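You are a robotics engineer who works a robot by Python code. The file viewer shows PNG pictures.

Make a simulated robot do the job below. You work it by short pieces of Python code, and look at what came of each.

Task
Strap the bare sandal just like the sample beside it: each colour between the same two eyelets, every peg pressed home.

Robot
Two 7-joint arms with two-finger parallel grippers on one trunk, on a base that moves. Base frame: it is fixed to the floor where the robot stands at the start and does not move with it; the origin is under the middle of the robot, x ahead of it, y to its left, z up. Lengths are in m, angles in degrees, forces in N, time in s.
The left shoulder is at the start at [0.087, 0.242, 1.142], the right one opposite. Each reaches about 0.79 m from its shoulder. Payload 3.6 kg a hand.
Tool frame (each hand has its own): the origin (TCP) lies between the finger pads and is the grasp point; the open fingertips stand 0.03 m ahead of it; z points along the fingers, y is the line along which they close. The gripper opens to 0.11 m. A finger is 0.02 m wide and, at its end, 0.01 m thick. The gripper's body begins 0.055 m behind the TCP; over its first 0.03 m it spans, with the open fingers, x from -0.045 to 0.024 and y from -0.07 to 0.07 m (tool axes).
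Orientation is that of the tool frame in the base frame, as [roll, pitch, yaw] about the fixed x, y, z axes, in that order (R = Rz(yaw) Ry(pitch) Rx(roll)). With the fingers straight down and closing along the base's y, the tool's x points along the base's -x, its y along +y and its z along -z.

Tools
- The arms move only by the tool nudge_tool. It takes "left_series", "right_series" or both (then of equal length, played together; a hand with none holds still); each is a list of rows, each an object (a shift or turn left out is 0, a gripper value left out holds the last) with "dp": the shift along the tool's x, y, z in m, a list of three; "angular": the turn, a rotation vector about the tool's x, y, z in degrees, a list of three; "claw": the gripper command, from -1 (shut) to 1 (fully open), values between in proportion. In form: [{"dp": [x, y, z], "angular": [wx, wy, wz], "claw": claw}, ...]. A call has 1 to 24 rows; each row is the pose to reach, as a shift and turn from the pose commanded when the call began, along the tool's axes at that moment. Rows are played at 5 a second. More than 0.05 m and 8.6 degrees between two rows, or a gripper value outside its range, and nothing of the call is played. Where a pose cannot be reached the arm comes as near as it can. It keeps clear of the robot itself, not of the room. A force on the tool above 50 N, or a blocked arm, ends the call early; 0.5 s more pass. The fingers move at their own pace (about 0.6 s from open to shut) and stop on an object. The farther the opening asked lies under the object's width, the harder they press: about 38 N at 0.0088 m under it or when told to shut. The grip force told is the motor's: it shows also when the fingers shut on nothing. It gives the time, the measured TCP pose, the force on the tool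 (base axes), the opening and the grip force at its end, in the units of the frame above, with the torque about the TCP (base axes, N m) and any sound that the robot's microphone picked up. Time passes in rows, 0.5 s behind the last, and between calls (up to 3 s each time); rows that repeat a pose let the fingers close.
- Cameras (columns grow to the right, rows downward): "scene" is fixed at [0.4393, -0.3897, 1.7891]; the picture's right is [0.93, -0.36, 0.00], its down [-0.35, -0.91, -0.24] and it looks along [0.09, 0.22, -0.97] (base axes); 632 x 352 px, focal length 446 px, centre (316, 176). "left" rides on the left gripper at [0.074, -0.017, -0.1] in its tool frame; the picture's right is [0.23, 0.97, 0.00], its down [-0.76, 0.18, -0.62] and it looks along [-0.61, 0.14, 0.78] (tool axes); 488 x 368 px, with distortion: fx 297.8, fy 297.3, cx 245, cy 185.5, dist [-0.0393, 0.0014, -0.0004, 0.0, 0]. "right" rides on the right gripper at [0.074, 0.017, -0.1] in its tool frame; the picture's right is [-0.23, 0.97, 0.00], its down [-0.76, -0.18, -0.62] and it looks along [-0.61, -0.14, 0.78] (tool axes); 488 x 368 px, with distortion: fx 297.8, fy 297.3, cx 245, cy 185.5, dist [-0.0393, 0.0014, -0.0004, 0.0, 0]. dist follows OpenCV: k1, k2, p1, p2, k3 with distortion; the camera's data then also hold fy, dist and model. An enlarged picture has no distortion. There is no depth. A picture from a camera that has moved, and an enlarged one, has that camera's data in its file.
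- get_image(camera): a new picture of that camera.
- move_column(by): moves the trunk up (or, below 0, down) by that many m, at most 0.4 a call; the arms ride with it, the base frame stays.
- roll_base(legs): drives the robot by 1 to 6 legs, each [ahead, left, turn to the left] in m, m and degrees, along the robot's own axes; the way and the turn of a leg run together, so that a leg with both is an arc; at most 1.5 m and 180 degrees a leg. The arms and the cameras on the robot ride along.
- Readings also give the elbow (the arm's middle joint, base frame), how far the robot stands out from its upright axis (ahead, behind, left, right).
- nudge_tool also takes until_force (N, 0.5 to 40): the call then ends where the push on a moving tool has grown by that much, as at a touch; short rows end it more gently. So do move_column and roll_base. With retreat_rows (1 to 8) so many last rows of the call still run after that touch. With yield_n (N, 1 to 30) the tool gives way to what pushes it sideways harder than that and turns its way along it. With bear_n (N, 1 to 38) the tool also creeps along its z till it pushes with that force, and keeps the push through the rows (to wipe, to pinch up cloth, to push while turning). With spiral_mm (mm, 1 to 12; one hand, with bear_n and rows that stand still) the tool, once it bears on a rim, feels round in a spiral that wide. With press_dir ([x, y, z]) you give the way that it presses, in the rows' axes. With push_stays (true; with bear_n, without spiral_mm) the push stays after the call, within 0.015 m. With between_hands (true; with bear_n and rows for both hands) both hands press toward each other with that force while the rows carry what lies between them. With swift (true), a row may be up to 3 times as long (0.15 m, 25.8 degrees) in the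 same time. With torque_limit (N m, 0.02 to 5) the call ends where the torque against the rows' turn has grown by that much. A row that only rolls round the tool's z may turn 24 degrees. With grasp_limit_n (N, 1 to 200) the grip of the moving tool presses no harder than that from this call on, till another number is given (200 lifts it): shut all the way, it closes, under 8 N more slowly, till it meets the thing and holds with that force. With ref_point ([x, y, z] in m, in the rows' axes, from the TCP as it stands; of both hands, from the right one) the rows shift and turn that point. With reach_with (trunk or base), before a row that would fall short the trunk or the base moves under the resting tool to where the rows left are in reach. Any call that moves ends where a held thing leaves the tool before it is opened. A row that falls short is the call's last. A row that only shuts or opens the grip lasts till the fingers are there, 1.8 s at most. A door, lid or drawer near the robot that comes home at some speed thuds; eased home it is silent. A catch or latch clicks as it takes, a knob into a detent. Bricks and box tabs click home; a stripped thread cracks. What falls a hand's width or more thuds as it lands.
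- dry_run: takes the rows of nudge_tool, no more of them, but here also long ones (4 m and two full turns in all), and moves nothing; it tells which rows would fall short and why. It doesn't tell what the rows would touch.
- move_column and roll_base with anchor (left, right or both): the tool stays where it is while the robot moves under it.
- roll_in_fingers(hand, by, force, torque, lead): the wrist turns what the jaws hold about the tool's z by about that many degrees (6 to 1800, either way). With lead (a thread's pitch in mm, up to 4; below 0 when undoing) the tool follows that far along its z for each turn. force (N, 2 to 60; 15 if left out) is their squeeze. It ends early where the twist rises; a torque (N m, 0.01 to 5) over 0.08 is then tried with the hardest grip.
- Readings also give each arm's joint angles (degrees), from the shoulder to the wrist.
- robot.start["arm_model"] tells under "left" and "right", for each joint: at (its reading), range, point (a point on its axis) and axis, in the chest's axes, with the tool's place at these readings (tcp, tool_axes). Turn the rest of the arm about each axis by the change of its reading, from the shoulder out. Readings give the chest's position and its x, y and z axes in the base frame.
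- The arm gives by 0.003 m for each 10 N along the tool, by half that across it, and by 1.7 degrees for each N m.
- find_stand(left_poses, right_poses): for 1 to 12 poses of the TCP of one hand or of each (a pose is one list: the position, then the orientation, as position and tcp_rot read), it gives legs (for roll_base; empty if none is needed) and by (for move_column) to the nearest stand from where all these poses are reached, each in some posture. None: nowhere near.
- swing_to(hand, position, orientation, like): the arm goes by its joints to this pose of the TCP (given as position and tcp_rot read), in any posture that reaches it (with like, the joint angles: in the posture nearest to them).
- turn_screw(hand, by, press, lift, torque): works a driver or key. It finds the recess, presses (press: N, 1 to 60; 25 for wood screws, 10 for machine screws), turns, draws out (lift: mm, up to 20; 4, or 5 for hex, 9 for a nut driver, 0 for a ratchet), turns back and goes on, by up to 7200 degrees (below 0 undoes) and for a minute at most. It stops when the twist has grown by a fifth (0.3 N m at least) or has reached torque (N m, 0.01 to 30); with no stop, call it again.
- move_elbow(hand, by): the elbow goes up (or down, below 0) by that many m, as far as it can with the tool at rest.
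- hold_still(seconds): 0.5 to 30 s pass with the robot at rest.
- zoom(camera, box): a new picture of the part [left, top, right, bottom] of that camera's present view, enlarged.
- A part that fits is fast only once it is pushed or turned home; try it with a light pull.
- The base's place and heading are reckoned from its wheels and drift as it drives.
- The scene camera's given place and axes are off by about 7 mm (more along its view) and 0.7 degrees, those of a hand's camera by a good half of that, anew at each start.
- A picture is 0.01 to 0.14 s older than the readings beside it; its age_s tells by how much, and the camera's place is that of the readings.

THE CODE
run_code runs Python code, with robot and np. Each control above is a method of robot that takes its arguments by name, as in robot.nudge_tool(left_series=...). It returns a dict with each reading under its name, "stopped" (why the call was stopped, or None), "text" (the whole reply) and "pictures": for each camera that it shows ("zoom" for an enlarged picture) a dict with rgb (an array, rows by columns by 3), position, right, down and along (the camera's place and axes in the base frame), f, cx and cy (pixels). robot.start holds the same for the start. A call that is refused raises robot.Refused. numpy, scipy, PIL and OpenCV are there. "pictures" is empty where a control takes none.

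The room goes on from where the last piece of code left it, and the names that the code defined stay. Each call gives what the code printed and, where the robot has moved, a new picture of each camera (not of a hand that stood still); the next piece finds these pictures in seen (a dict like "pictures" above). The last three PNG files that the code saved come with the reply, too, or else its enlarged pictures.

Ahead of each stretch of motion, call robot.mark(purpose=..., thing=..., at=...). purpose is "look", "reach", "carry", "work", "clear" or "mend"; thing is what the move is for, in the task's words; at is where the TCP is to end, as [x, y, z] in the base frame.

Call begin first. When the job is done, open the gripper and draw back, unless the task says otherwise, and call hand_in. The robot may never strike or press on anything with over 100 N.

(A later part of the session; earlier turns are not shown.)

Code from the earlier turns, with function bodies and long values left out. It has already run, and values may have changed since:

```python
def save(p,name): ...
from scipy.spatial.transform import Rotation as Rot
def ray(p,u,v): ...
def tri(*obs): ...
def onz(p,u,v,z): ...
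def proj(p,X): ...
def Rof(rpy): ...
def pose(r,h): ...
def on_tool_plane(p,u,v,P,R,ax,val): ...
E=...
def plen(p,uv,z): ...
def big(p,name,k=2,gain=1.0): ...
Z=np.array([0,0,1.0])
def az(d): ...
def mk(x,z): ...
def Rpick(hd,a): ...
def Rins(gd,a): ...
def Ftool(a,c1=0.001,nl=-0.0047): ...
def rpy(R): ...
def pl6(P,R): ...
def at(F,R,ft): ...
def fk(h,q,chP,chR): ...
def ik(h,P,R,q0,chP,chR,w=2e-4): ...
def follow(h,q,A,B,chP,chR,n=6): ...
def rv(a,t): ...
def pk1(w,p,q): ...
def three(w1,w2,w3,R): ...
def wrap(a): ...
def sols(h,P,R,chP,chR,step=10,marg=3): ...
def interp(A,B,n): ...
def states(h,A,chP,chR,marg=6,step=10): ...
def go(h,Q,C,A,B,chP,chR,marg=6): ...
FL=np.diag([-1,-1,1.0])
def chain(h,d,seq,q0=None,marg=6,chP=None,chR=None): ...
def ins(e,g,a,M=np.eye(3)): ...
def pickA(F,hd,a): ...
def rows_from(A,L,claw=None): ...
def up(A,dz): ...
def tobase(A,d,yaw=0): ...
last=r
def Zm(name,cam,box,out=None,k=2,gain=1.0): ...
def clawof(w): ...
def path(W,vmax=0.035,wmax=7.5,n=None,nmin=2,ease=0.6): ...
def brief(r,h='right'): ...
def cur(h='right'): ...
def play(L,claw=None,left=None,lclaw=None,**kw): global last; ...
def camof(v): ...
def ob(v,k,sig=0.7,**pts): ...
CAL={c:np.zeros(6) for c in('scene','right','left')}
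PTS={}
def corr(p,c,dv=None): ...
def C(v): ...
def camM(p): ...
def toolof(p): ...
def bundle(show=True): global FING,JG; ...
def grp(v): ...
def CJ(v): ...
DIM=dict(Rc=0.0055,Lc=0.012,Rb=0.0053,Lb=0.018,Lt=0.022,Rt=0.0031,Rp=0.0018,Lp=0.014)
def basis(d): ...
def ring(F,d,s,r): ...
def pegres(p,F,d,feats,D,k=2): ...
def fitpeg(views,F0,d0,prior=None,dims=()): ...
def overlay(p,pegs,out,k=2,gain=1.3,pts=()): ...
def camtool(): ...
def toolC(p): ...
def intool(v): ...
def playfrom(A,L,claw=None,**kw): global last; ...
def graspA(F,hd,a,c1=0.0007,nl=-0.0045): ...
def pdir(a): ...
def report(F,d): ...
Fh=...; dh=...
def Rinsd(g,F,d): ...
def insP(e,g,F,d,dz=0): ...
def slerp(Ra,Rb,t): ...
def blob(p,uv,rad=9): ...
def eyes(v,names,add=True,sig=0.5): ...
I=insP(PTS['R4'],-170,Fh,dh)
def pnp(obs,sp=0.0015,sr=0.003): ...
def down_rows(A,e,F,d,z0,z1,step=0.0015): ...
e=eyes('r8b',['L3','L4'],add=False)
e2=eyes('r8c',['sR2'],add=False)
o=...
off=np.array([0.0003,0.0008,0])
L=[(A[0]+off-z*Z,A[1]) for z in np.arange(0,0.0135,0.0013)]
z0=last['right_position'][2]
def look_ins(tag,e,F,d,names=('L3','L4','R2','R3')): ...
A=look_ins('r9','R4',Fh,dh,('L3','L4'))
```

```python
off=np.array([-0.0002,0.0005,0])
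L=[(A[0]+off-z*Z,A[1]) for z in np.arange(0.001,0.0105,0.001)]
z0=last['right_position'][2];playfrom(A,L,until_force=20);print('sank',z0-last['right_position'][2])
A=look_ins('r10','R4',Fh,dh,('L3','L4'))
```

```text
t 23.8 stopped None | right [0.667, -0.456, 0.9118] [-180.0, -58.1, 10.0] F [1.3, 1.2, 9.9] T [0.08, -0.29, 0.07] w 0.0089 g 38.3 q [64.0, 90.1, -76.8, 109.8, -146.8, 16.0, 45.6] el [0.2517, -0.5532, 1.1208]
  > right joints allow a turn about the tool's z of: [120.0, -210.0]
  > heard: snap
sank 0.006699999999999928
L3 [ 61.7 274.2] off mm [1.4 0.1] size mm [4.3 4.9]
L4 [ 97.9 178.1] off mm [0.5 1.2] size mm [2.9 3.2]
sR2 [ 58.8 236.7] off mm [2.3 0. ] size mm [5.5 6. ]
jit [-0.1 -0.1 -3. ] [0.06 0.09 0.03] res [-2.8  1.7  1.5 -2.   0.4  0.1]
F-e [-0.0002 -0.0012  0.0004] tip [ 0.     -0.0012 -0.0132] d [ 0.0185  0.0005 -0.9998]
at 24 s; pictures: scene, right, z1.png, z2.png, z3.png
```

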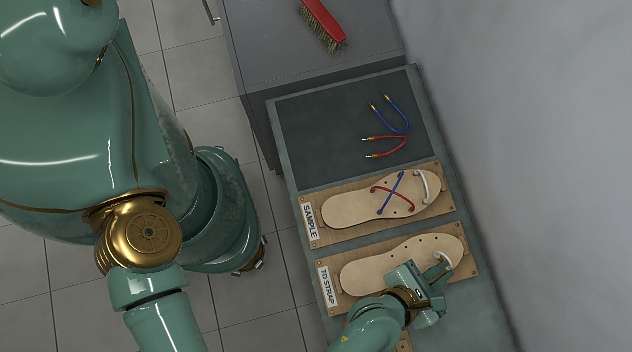

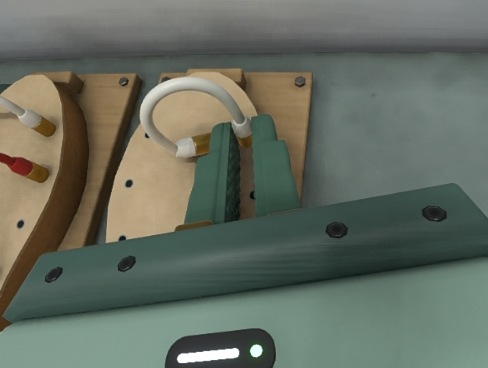

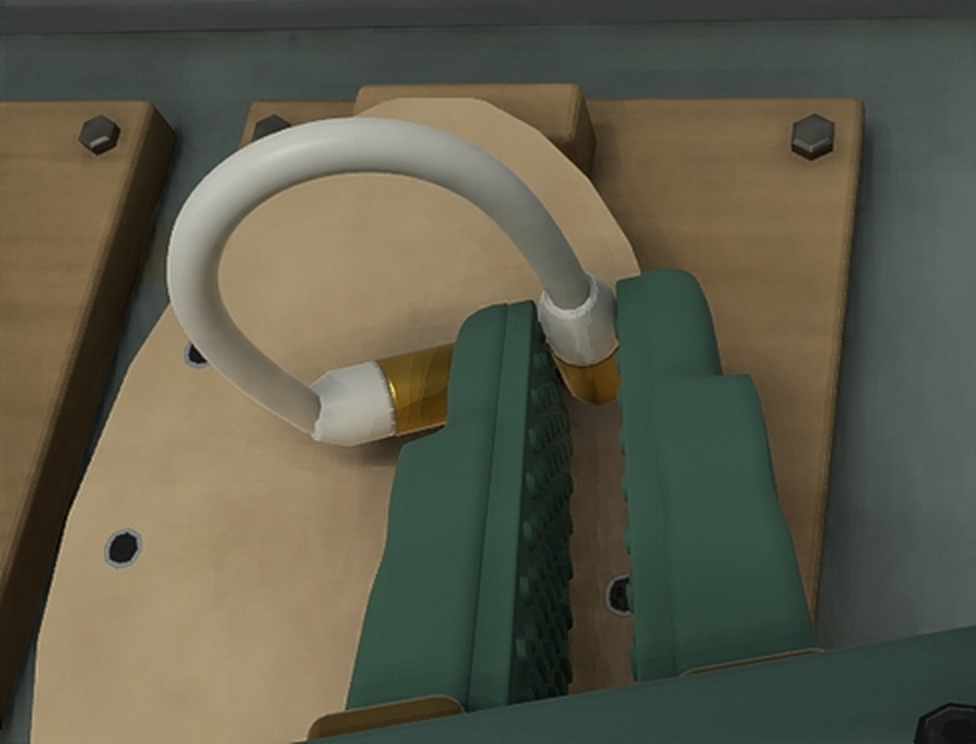

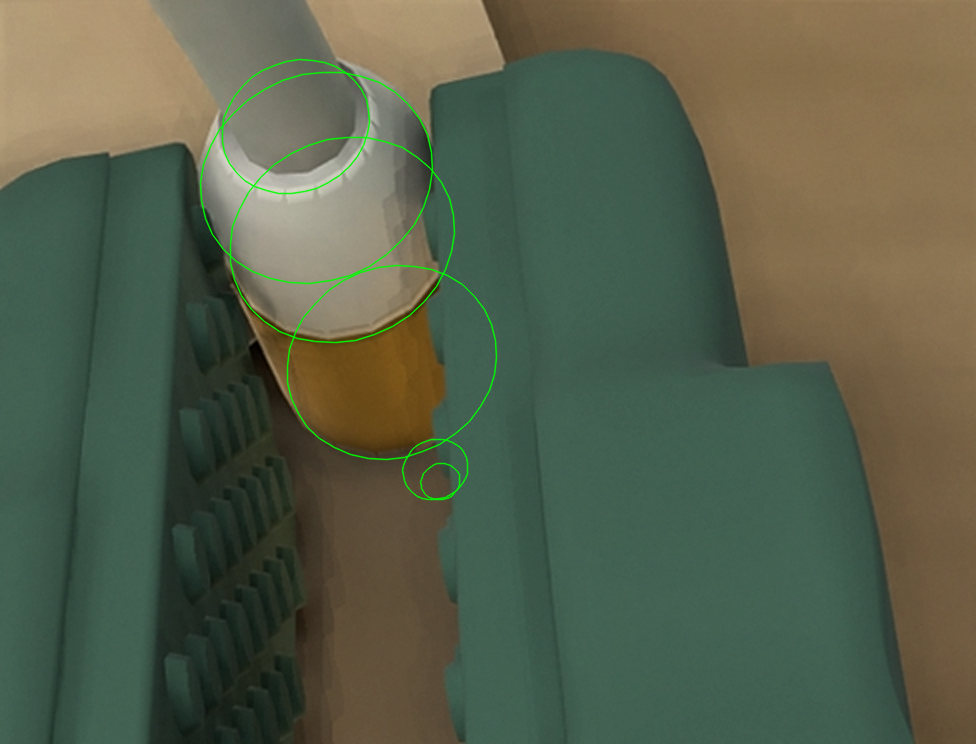

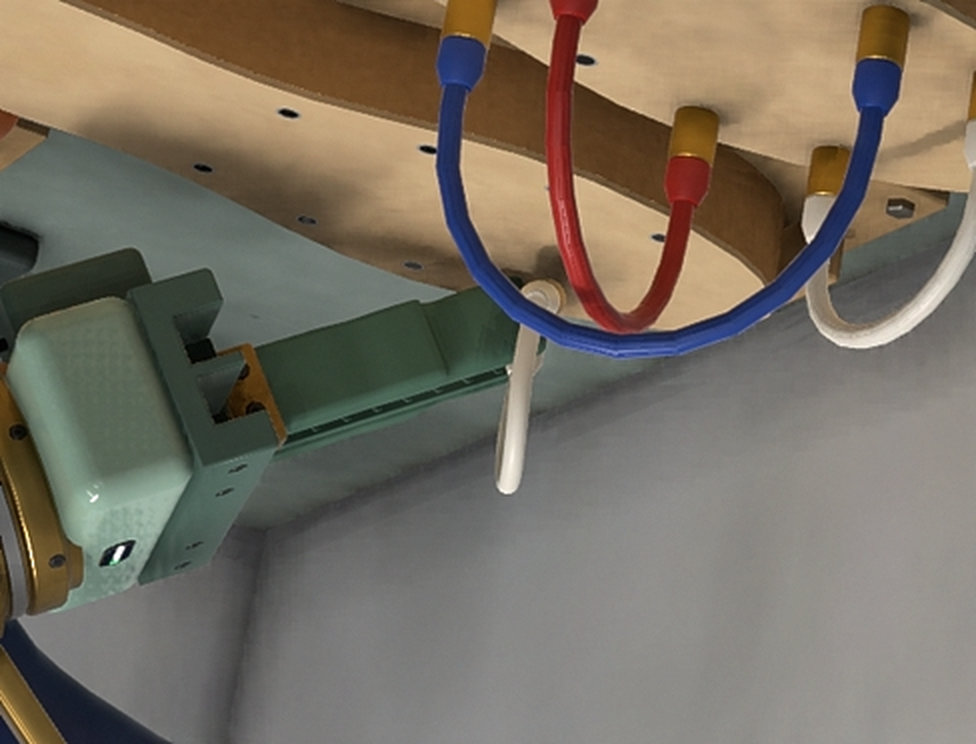

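```python
A=toolC(C('r10a'))
B=(A[0]-0.035*A[1][:,2]+np.array([0,0.0,0.02]),A[1])
robot.mark(purpose='clear',thing='white strap, first peg',at=[float(x) for x in B[0]])
L=[up(A,0.002),up(A,0.003)]+path([up(A,0.003),(A[0]-0.02*A[1][:,2]+0.006*Z,A[1]),B],vmax=0.015)
playfrom(A,L,[clawof(0.018)]*2+[clawof(0.024)]*(len(L)-2))
Zm('r11b','right',[100,20,340,201],'z1.png',2,1.1);Zm('r11c','right',[0,120,180,240])
Zm('s11a','scene',[405,225,480,280],'z2.png',2,1.1)
Zm('l11a','left',[159,138,244,203],'z3.png',2,1.3)
```

```text
t 25.4 stopped None | right [0.6381, -0.4597, 0.945] [-179.7, -57.5, 9.8] F [0.2, 0.2, -0.1] T [0.02, 0.0, -0.04] w 0.0241 g 0.0 q [62.9, 97.8, -72.9, 116.6, -135.6, 17.2, 36.7] el [0.2184, -0.5541, 1.1522]
  > right joints allow a turn about the tool's z of: [150.0, -240.0]
at 25 s; pictures: scene, right, z1.png, z2.png, z3.png
```

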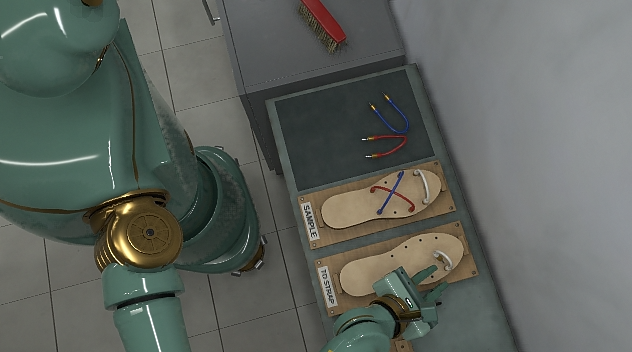

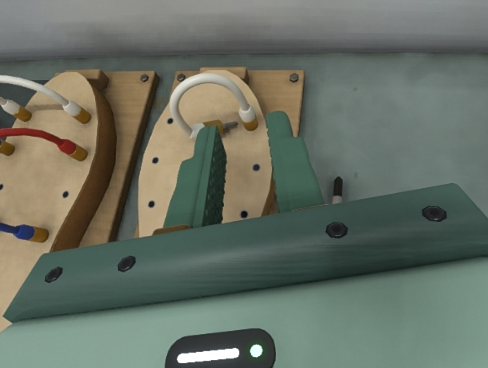

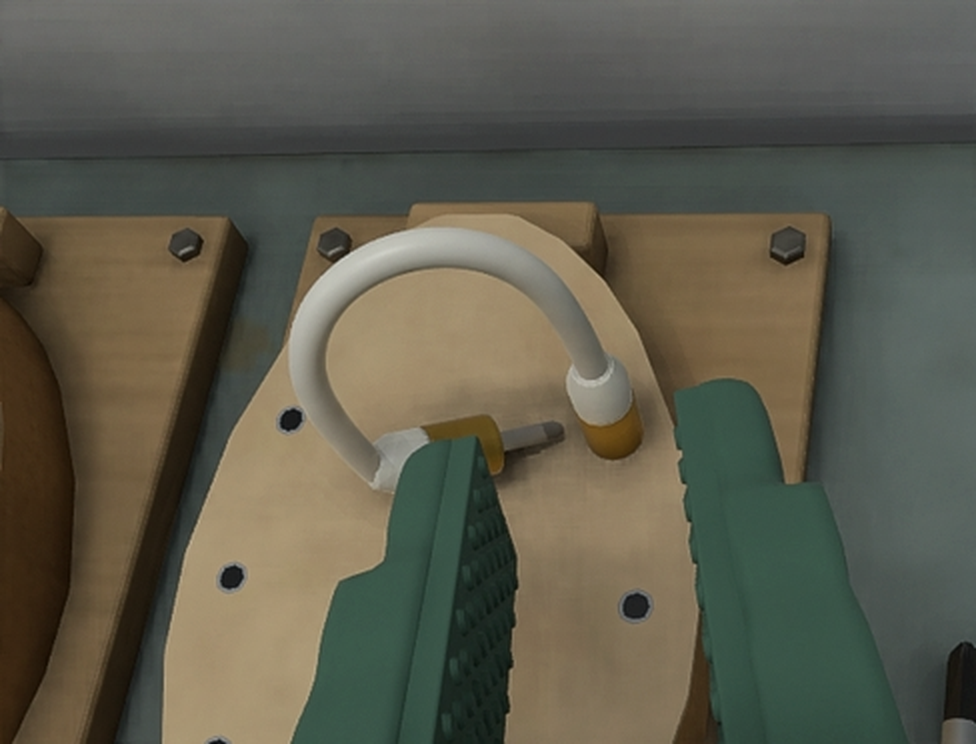

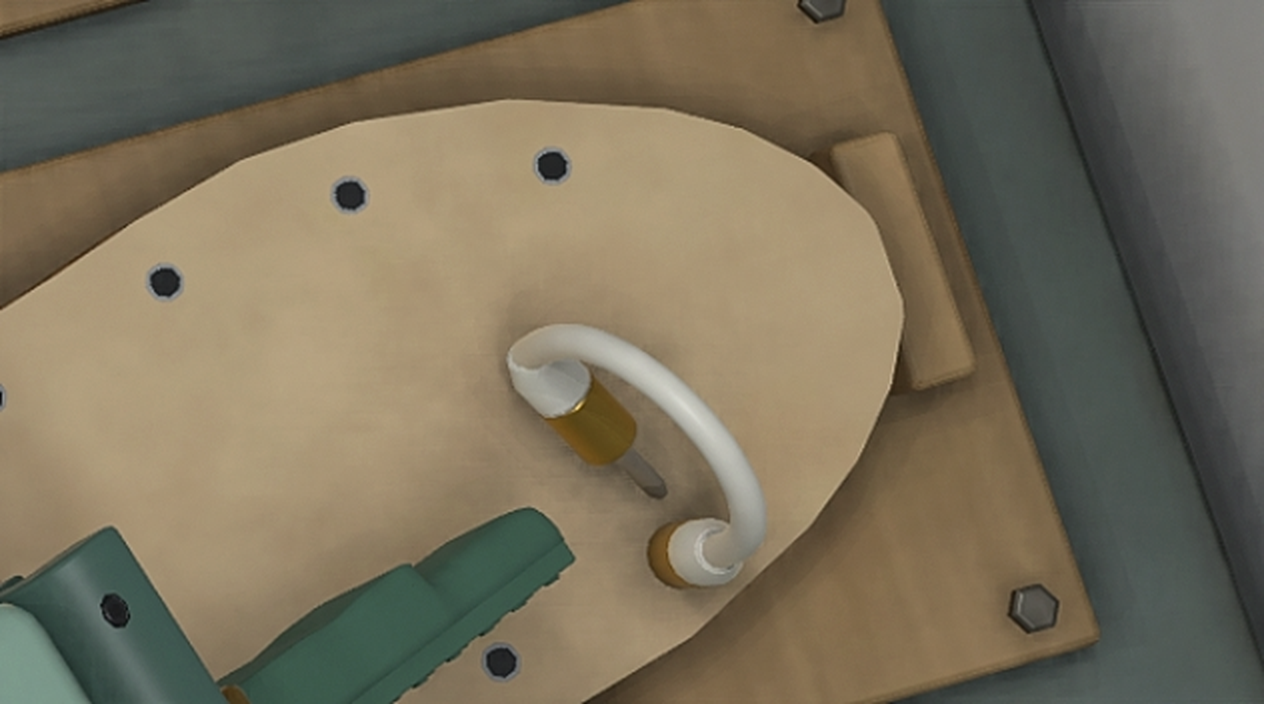

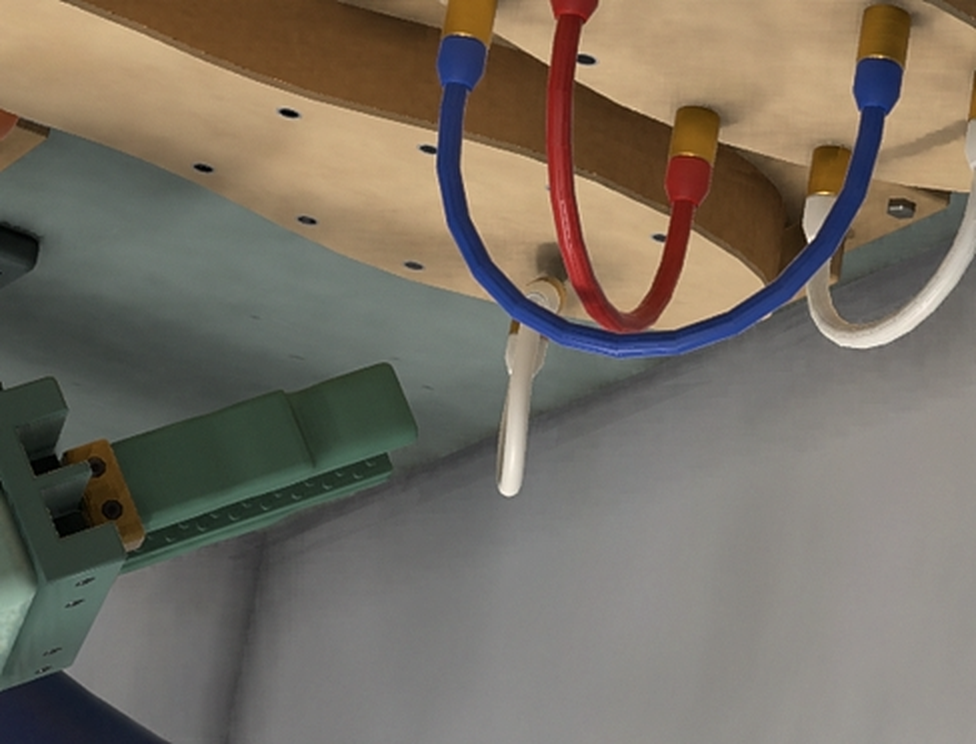

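```python
eyes('r11b',['L3','L4','R3']);eyes('r11c',['sR2']);Zm('r11d','right',[130,170,280,240]);eyes('r11d',['L2','R2'])
ob('r11b',2,1.0,bL=(334,243),bR=(788,243))
eyes('s11a',['L2','L3','L4','R3']);ob('s11a',2,1.2,bR=(1035,607))
bundle(False);print({n:PTS[n] for n in E});print(CAL['right']*1e3)
Zm('r11a','right',[180,95,265,159]);
fs=dict(cs=[(552,422),(585,457),(596,380),(634,422)],bs=[(523,398)],r1=[(572,410),(588,392)],r0=[(615,457),(632,443)],tip=[(663,496)],ps=[(632,476),(645,461)])
fr=dict(cs=[(435,425),(480,416)],r0=[(503,452),(496,425)],tip=[(565,430)],ps=[(530,425),(532,446)],r1=[(426,432)])
F2,d2,_=fitpeg([(CJ('s11a'),fs,2e-4),(CJ('r11b'),fr,1.5e-4)],PTS['R4']+[0,0.02,0.008],[0.2,-0.85,-0.45],prior=lambda F,d:((F+d*0.0125)[2]-PTS['R4'][2]-0.0016)/0.0005)
overlay(CJ('r11a'),[(F2,d2),(PTS['R4'],-Z)],'z1.png',gain=1.1);overlay(CJ('s11a'),[(F2,d2),(PTS['R4'],-Z)],'z2.png',gain=1.1)
for a,b in [((565,337),(318,310)),((640,370),(400,254)),((700,425),(490,258)),((745,500),(565,315))]: print(tri((CJ('s11a'),a[0]/2,a[1]/2),(CJ('r11b'),b[0]/2,b[1]/2)))
```

```text
L3 [115.9 288.8] off mm [-0.6  1. ] size mm [4.5 4.5]
L4 [145.5 210. ] off mm [-0.3  1.1] size mm [4.3 4.7]
R3 [317.8 303.1] off mm [-1.1  0.8] size mm [4.6 4.2]
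sR2 [182.8 224.5] off mm [-0.2  0.9] size mm [5.2 5.6]
L2 [ 70.9 183.2] off mm [-0.4  0.6] size mm [4.4 4.8]
R2 [371.2 215.9] off mm [-1.   0.6] size mm [4.4 4.6]
L2 [ 82.6 141.1] off mm [0.1 0. ] size mm [4.8 4.8]
L3 [174.9  97.8] off mm [-0.   0.1] size mm [4.9 4.9]
L4 [276.1  83. ] off mm [0.3 0.1] size mm [4.9 4.6]
R3 [250.5 331.1] off mm [0.1 0. ] size mm [4.9 4.9]
{'L1': array([ 0.6044, -0.3891,  0.8873]), 'L2': array([ 0.6373, -0.3831,  0.8871]), 'L3': array([ 0.6696, -0.3813,  0.8871]), 'L4': array([ 0.7008, -0.3885,  0.8872]), 'R1': array([ 0.5994, -0.4361,  0.887 ]), 'R2': array([ 0.6302, -0.4475,  0.887 ]), 'R3': array([ 0.6616, -0.4543,  0.8871]), 'R4': array([ 0.6941, -0.4497,  0.8871])}
[-0.7434  5.1781 -7.1062  2.8021  4.5372  7.6298]
F [ 0.6896 -0.4298  0.8935] d [ 0.4239 -0.7808 -0.4589] az -61.5 el -27.3 sd mm [0.17 0.1  0.34] deg [0.7 0.6] rms [0.27, 0.08] {}
(array([ 0.6813, -0.4154,  0.9385]), [0.0051, 0.0051])
(array([ 0.69  , -0.4247,  0.9372]), [0.0059, 0.0059])
(array([ 0.6964, -0.435 ,  0.9281]), [0.0048, 0.0048])
(array([ 0.7001, -0.4452,  0.912 ]), [0.001, 0.001])
at 25 s; pictures: z1.png, z2.png
```

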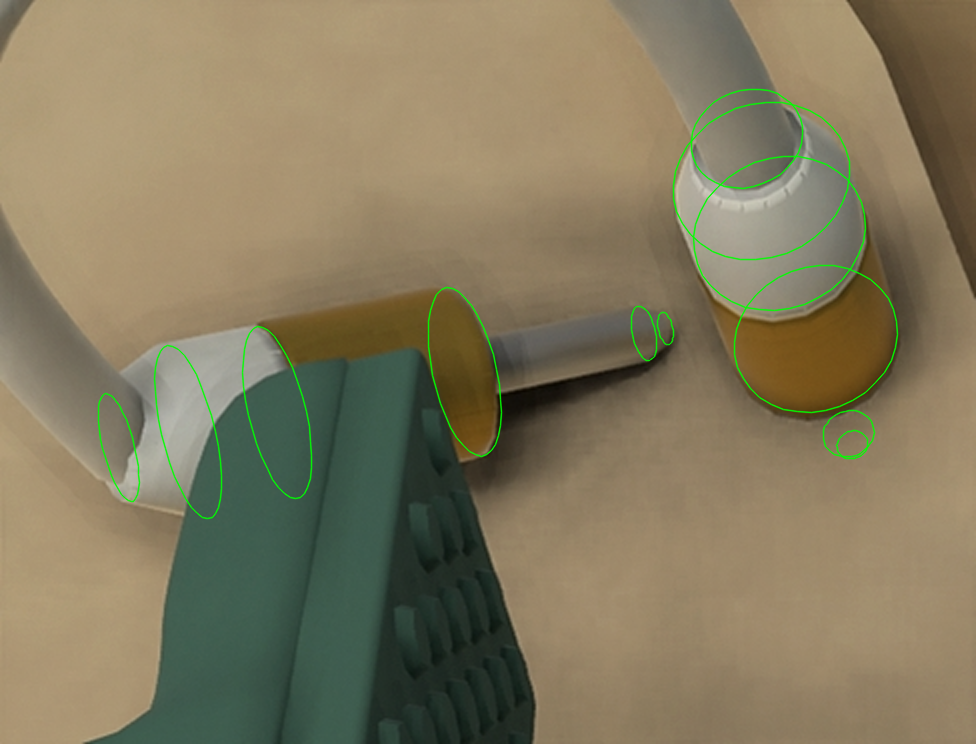

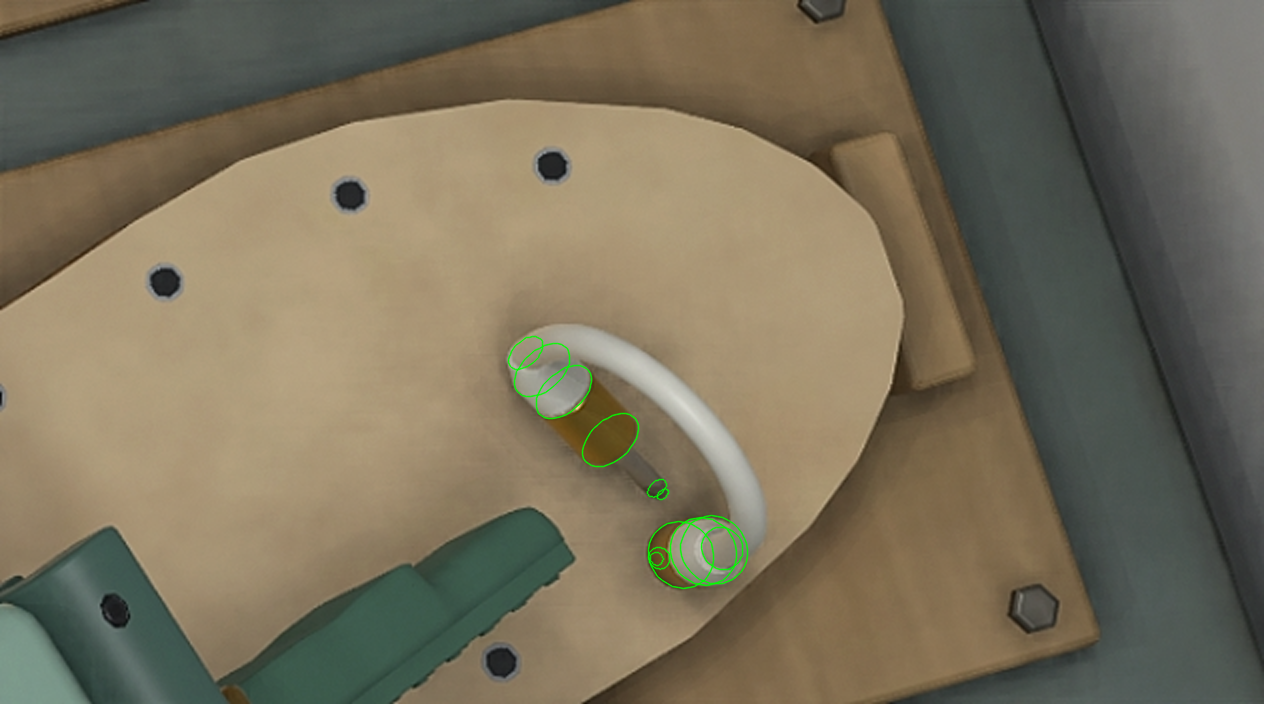

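```python
def graspgen(F,d,a,opt,h=-0.0007,nf=-0.001,phi=0):
    # forward fingertip corner at (h, nf) in the peg's axial / outward-normal coordinates
    s,c=np.sin(np.radians(a)),np.cos(np.radians(a));n=Z-d*(d@Z);n/=np.linalg.norm(n);n=Rot.from_rotvec(d*np.radians(phi)).apply(n)
    x=s*d+c*n;z=c*d-s*n;R=mk(x,z);P=F+h*d+nf*n-0.01*x-0.03*z
    return P,(R@FL if opt=='A' else R)
def insgen(e,g,F,d,dz=0):
    # tool pose that puts the held peg (F,d in tool axes) upright in eyelet e, hand toward azimuth g
    m=-np.array([0,0,1.0]);m=m-d*(m@d);m/=np.linalg.norm(m);R=mk(az(g),-Z)@mk(m,d).T
    return np.array(e)+dz*Z-R@F,R
def back(G,s,dz=0): return (G[0]-s*G[1][:,2]+dz*Z,G[1])
def corners(G,w=0.01): return np.array([G[0]+G[1]@np.array([sx*0.01,sy*(w/2+t),0.03]) for sx in(1,-1) for sy in(1,-1) for t in(0,0.01)])
A=toolC(CJ('r11a'))
for opt in 'AB':
    G=graspgen(F2,d2,42,opt,nf=0.001);Fg=G[1].T@(F2-G[0]);dg=G[1].T@d2
    print(opt,G[0],'low',corners(G)[:,2].min()-PTS['R4'][2],np.degrees(Rot.from_matrix(A[1].T@G[1]).magnitude()))
    for g in(-105,-120,-135):
        I=insgen(PTS['L4'],g,Fg,dg);L=interp(A,back(G,0.07),9)+[G]+interp(up(G,0.01),up(I,0.02),9)+[I]
        print(g,robot.dry_run(right_series=rows_from(A,L))['text'][:300])
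        chain('right',None,[('G',G),('I',I)],q0=last['right_joint angles'],chP=np.array(last['chest position']),chR=np.array(last['chest axes']).T)
Zm('l11b','left',[95,130,200,230],'z1.png',2,1.3)
```

```text
A [ 0.68   -0.4121  0.9192] low 0.0005234693757588671 126.11316786180782
-105 every row is in reach
    G 6 241 [ -43.  135.   27.   97. -108.   68.  -93.]
    I 14 337 [ -55.  125.   30.   69.  -29.   70. -123.]
-120 every row is in reach
    G 6 241 [ -43.  135.   27.   97. -108.   68.  -93.]
    I 13 322 [-51. 117.  31.  81. -34.  52. -99.]
-135 every row is in reach
    G 6 241 [ -43.  135.   27.   97. -108.   68.  -93.]
    I 12 330 [-40. 116.  20.  93. -32.  32. -78.]
B [ 0.68   -0.4121  0.9192] low 0.0005234693757588671 79.28708958781075
-105 every row is in reach
    G FAIL
-120 every row is in reach
    G FAIL
-135 every row is in reach
    G FAIL
at 25 s; pictures: scene, z1.png
```

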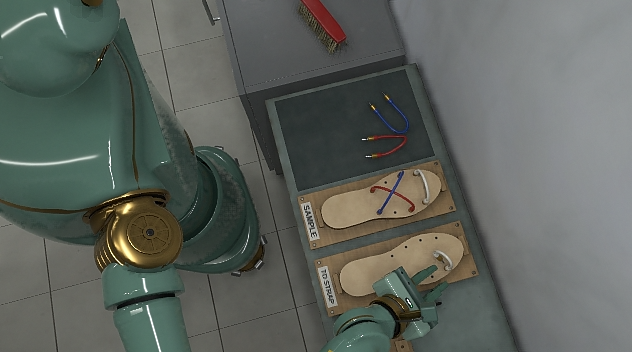

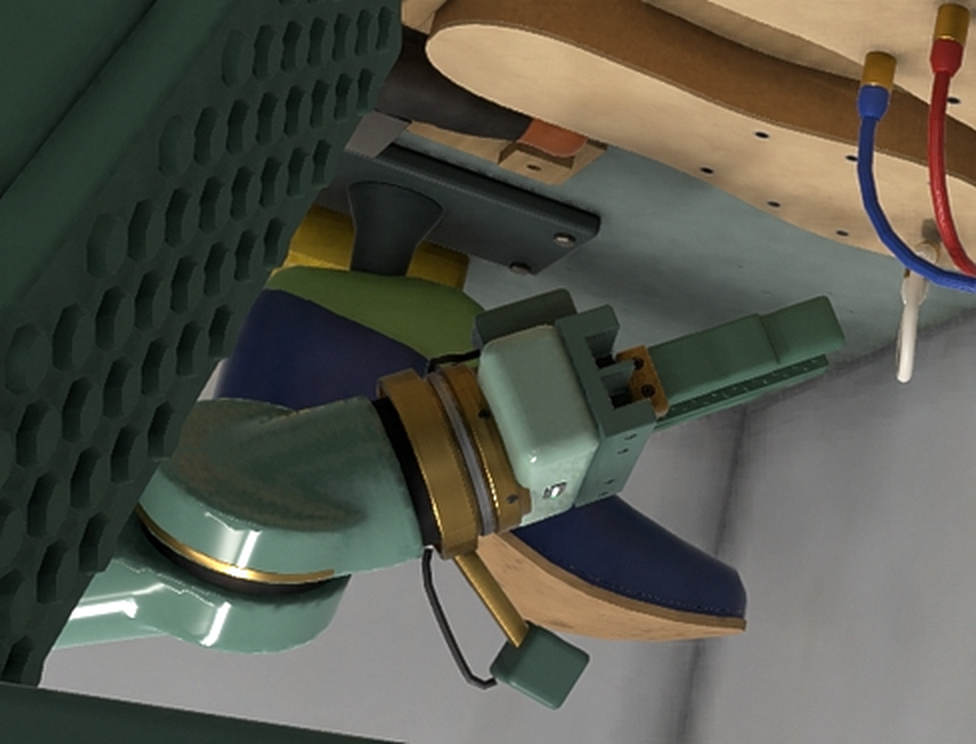

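```python
print('shoe toe',tri((C('l11b'),745/2,625/2),(C('r1'),24,277)))
G=graspgen(F2,d2,42,'B',nf=0.0015);Fg=G[1].T@(F2-G[0]);dg=G[1].T@d2;I=insgen(PTS['L4'],-120,Fg,dg)
ch=lambda: dict(q0=last['right_joint angles'],chP=np.array(last['chest position']),chR=np.array(last['chest axes']).T)
for gm,am in((-160,35),(-170,30),(-150,30)):
    M=(np.array([0.645,-0.44,0.985]),Rins(gm,am)@FL);print(gm,am)
    chain('right',None,[('M',M),('pre',back(G,0.065)),('G',G),('I',I)],marg=3,**ch())
for q,e in sols('right',*G,ch()['chP'],ch()['chR'],step=15): print(q.round(0),e.round(2))
```

```text
shoe toe (array([ 0.7238, -0.6895,  0.9984]), [0.0047, 0.0047])
-160 35
    M 4 123 [ -2. 111.  -3. 109. -84.  39. -13.]
    pre 8 254 [ -32.  138.   24.  102. -102.   72.   84.]
    G 9 269 [ -43.  135.   27.   97. -108.   68.   87.]
    I 15 348 [-60. 112.  48.  81. -48.  56.  88.]
-170 30
    M 2 90 [  83.   85.  -69.  110. -120.   76.   -5.]
    pre 4 197 [ 110.   61.  -99.  102. -143.  114.   65.]
    G 5 215 [  97.   61.  -91.   97. -147.  107.   65.]
    I 9 308 [ 67.  70. -59.  81. -86.  74.  98.]
-150 30
    M FAIL
[  70.   57.  -54.   97.   99. -127.  -43.] [ 0.4  -0.49  1.05]
[  57.   49.  -34.   97.   98. -143.  -40.] [ 0.4  -0.47  1.01]
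[  51.   39.  -19.   97.   98. -160.  -37.] [ 0.4  -0.43  0.96]
[ 51.  39. -19.  97. 138. 160.   3.] [ 0.4  -0.43  0.96]
[  52.   -3.   24.   97.   27. -151.  -95.] [ 0.45 -0.24  0.92]
[ 52.  -3.  24.  97.  82. 151. -40.] [ 0.45 -0.24  0.92]
[  58.  -13.   35.   97.    3. -135. -117.] [ 0.46 -0.19  0.94]
[ 58. -13.  35.  97.  82. 135. -37.] [ 0.46 -0.19  0.94]
[ 130.  -16.  140.   97. -115.  -35. -164.] [ 0.5  -0.17  1.27]
[130. -16. 140.  97.  47.  35.  -2.] [ 0.5  -0.17  1.27]
[-43. 135.  27.  97. 109. -68. -56.] [ 0.43 -0.45  1.25]
[ -43.  135.   27.   97. -108.   68.   87.] [ 0.43 -0.45  1.25]
[ 127.   54. -135.   97.  105.  -82.  -52.] [ 0.41 -0.48  1.21]
[ 127.   54. -135.   97. -122.   82.   81.] [ 0.41 -0.48  1.21]
[-53. 126.  45.  97. 105. -82. -52.] [ 0.41 -0.48  1.21]
[ -53.  126.   45.   97. -122.   82.   81.] [ 0.41 -0.48  1.21]
[ 111.   60. -111.   97.  102.  -97.  -48.] [ 0.41 -0.5   1.16]
[ 111.   60. -111.   97. -137.   97.   73.] [ 0.41 -0.5   1.16]
[  89.   61.  -81.   97.  100. -112.  -46.] [ 0.4  -0.5   1.11]
[  89.   61.  -81.   97. -153.  112.   61.] [ 0.4  -0.5   1.11]
at 25 s; pictures: none, as the robot has not moved
```

```python
A=toolC(CJ('r11a'));M=(np.array([0.645,-0.44,0.98]),Rins(-172,32)@FL)
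L=path([A,M,back(G,0.065)],wmax=8);print(len(L),robot.dry_run(right_series=rows_from(A,L+[G]))['text'])
robot.mark(purpose='reach',thing='white strap, second peg',at=[float(x) for x in G[0]])
playfrom(A,L+[L[-1]],[clawof(0.032)]*(len(L)+1))
Zm('r12b','right',[130,0,370,181],'z1.png',2,1.1)
```

```text
17 every row is in reach
t 29.4 stopped None | right [0.6693, -0.3938, 0.9805] [179.8, -20.6, -61.6] F [0.4, 0.1, 0.2] T [-0.04, 0.04, -0.01] w 0.0321 g 0.2 q [95.0, 60.3, -78.0, 101.6, -156.9, 126.6, 54.4] el [0.4039, -0.4993, 1.1251]
  > right joints allow a turn about the tool's z of: [120.0, -250.0]
at 29 s; pictures: scene, right, z1.png
```

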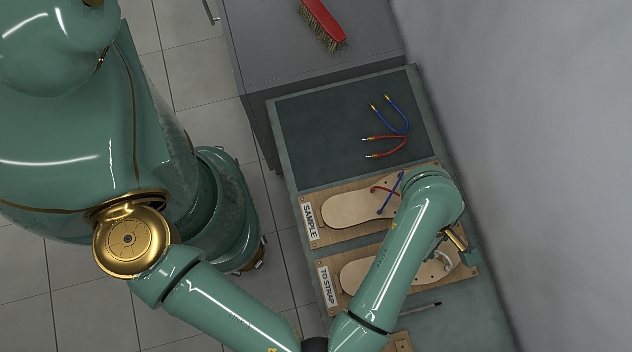

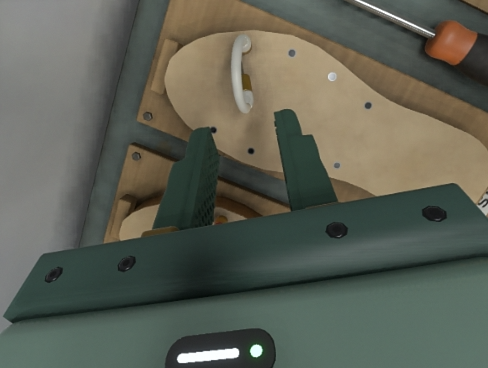

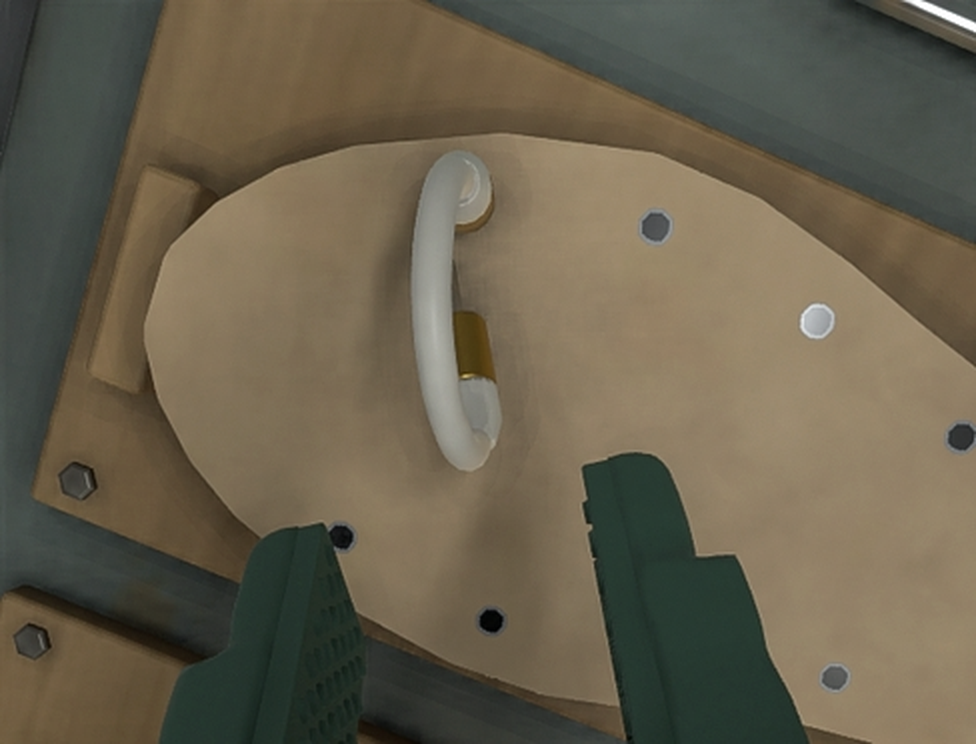

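```python
ob('r12b',2,0.6,R3=(656,227),R2=(817,321),R1=(961,437),L4=(342,537),L3=(492,621),L1=(835,677));ob('r12b',2,1.0,bL=(76,481))
bundle(False);print(CAL['right']*1e3,PTS['L4'],JG['r12']*1e3)
Zm('r12a','right',[200,45,290,118])
f12=dict(cs=[(486,322),(494,370)],r1=[(476,379)],r0=[(468,311)],bs=[(498,395)])
F2,d2,_=fitpeg([(CJ('s11a'),fs,2e-4),(CJ('r11b'),fr,1.5e-4),(CJ('r12b'),f12,1.5e-4)],F2,d2,prior=lambda F,d:((F+d*0.0125)[2]-PTS['R4'][2]-0.0016)/0.0005)
overlay(CJ('r12a'),[(F2,d2)],'z1.png',gain=1.3)
A=toolC(CJ('r12a'));G=graspgen(F2,d2,42,'B',nf=0.002);print(G[1].T@(G[0]-A[0]),'low',corners(G)[:,2].min()-PTS['R4'][2])
L=path([A,back(G,0.035),back(G,0.005)],vmax=0.016);playfrom(A,L+[L[-1]])
Zm('r13b','right',[130,40,370,221],'z2.png',2,1.3)
```

```text
[-0.7521  5.2198 -7.145   2.8877  4.5649  7.7124] [ 0.7007 -0.3886  0.8871] [-0.3496  0.3289 -0.3032 -0.2108  0.068  -0.255 ]
F [ 0.6894 -0.4299  0.8936] d [ 0.4196 -0.786  -0.454 ] az -61.9 el -27.0 sd mm [0.11 0.09 0.25] deg [0.6 0.5] rms [0.29, 0.07, 0.19] {}
[-0.0009  0.0009  0.0637] low 0.0014993185486787963
t 30.8 stopped None | right [0.6786, -0.4111, 0.9272] [-179.9, -20.9, -61.7] F [0.0, 0.0, -0.8] T [0.02, 0.0, -0.03] w 0.0321 g 0.2 q [90.3, 61.2, -81.8, 98.5, -153.2, 113.3, 61.1] el [0.3984, -0.5026, 1.1114]
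  > right joints allow a turn about the tool's z of: [120.0, -250.0]
at 31 s; pictures: scene, right, z1.png, z2.png
```

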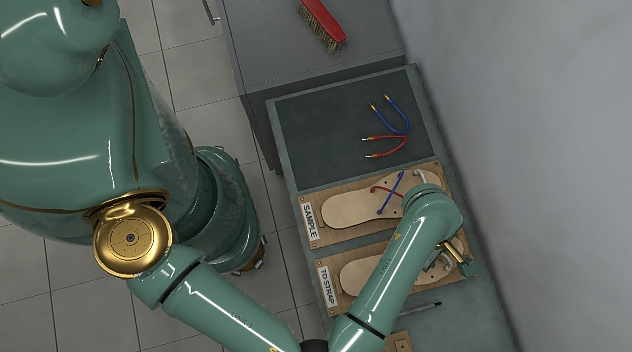

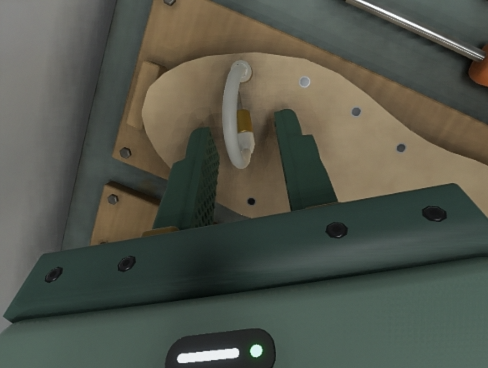

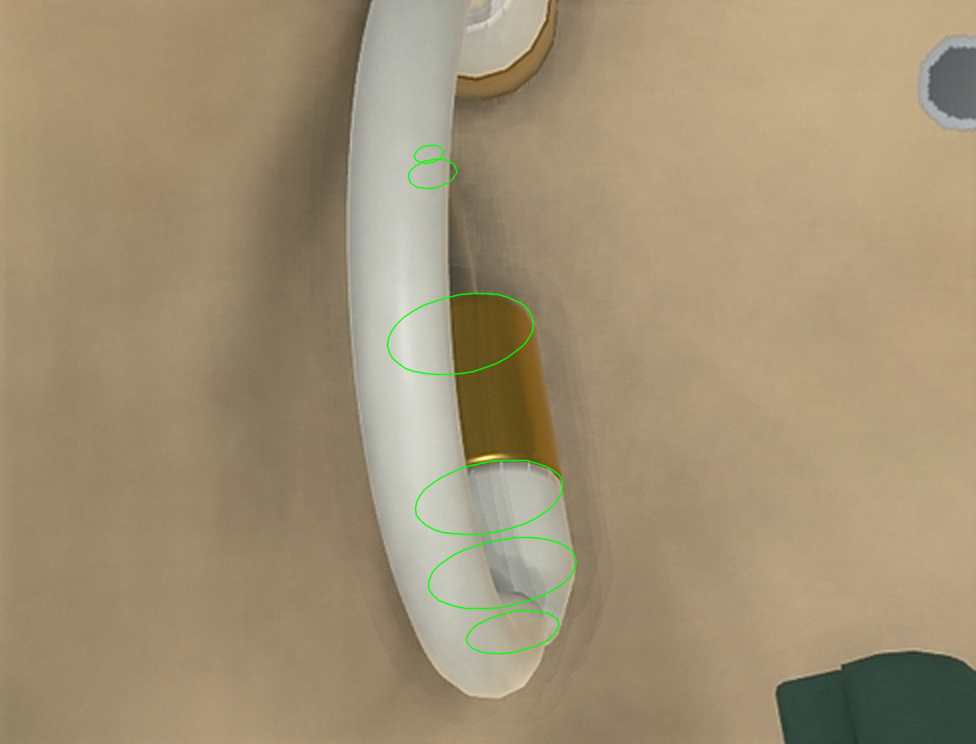

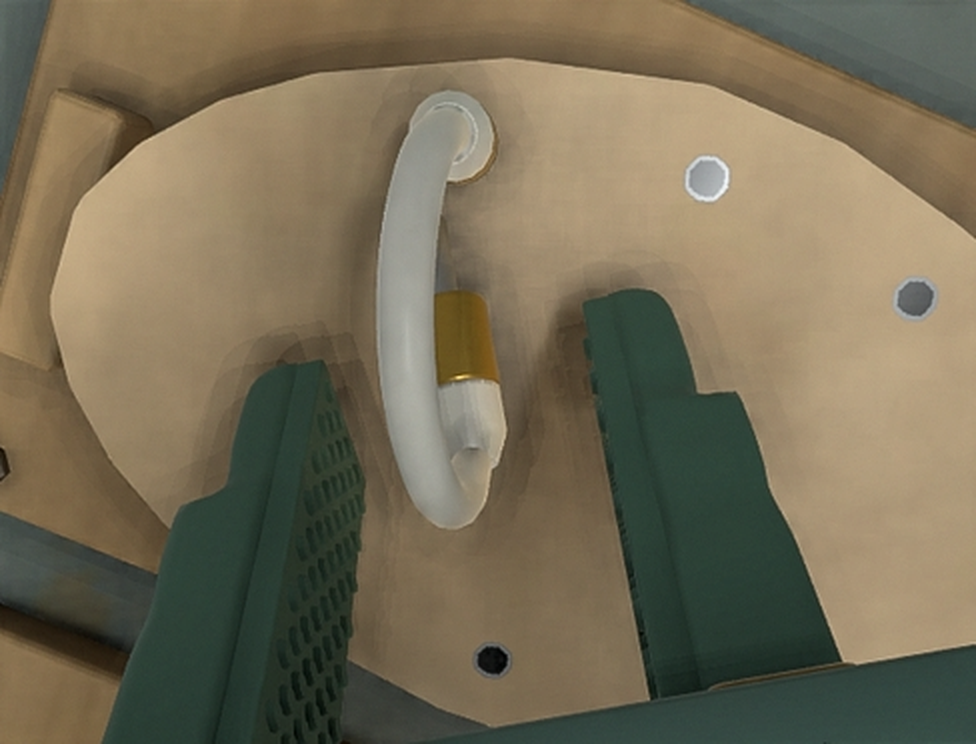

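```python
Zm('r13c','right',[370,120,440,175],'z3.png',2)
A=pnp([('r13b','R3',(707/2,178.5/2),.5),('r13b','R2',(915/2,298/2),.5),('r13b','L3',(492/2,660/2),.5)]+[('r13c',n,uv,1.5) for n,uv in eyes('r13c',['R1'],add=False).items()])
print(G[1].T@(G[0]-A[0]))
playfrom(A,[G]*5,[clawof(0.026),clawof(0.016),-1,-1,-1])
Zm('r14a','right',[195,85,305,168],'z1.png',2,1.5);Zm('r14b','right',[130,40,370,221],'z2.png',2,1.3)
```

```text
R1 [214.  190.5] off mm [1.4 1.5] size mm [5.6 5.2]
jit [-0.7 -1.2  0.7] [ 0.03 -0.02 -0.09] res [-0.4 -0.4 -0.   0.2  0.5  0.1 -0.1  0. ]
[ 0.0003 -0.0007  0.0061]
t 32.2 stopped None | right [0.6797, -0.4124, 0.9209] [179.9, -21.6, -62.1] F [-0.3, 1.2, 1.2] T [-0.06, -0.04, 0.02] w 0.009 g 37.8 q [89.6, 60.7, -82.1, 97.8, -154.0, 112.6, 61.9] el [0.3994, -0.5019, 1.1065]
  > right joints allow a turn about the tool's z of: [110.0, -250.0]
at 32 s; pictures: scene, right, z3.png, z1.png, z2.png
```

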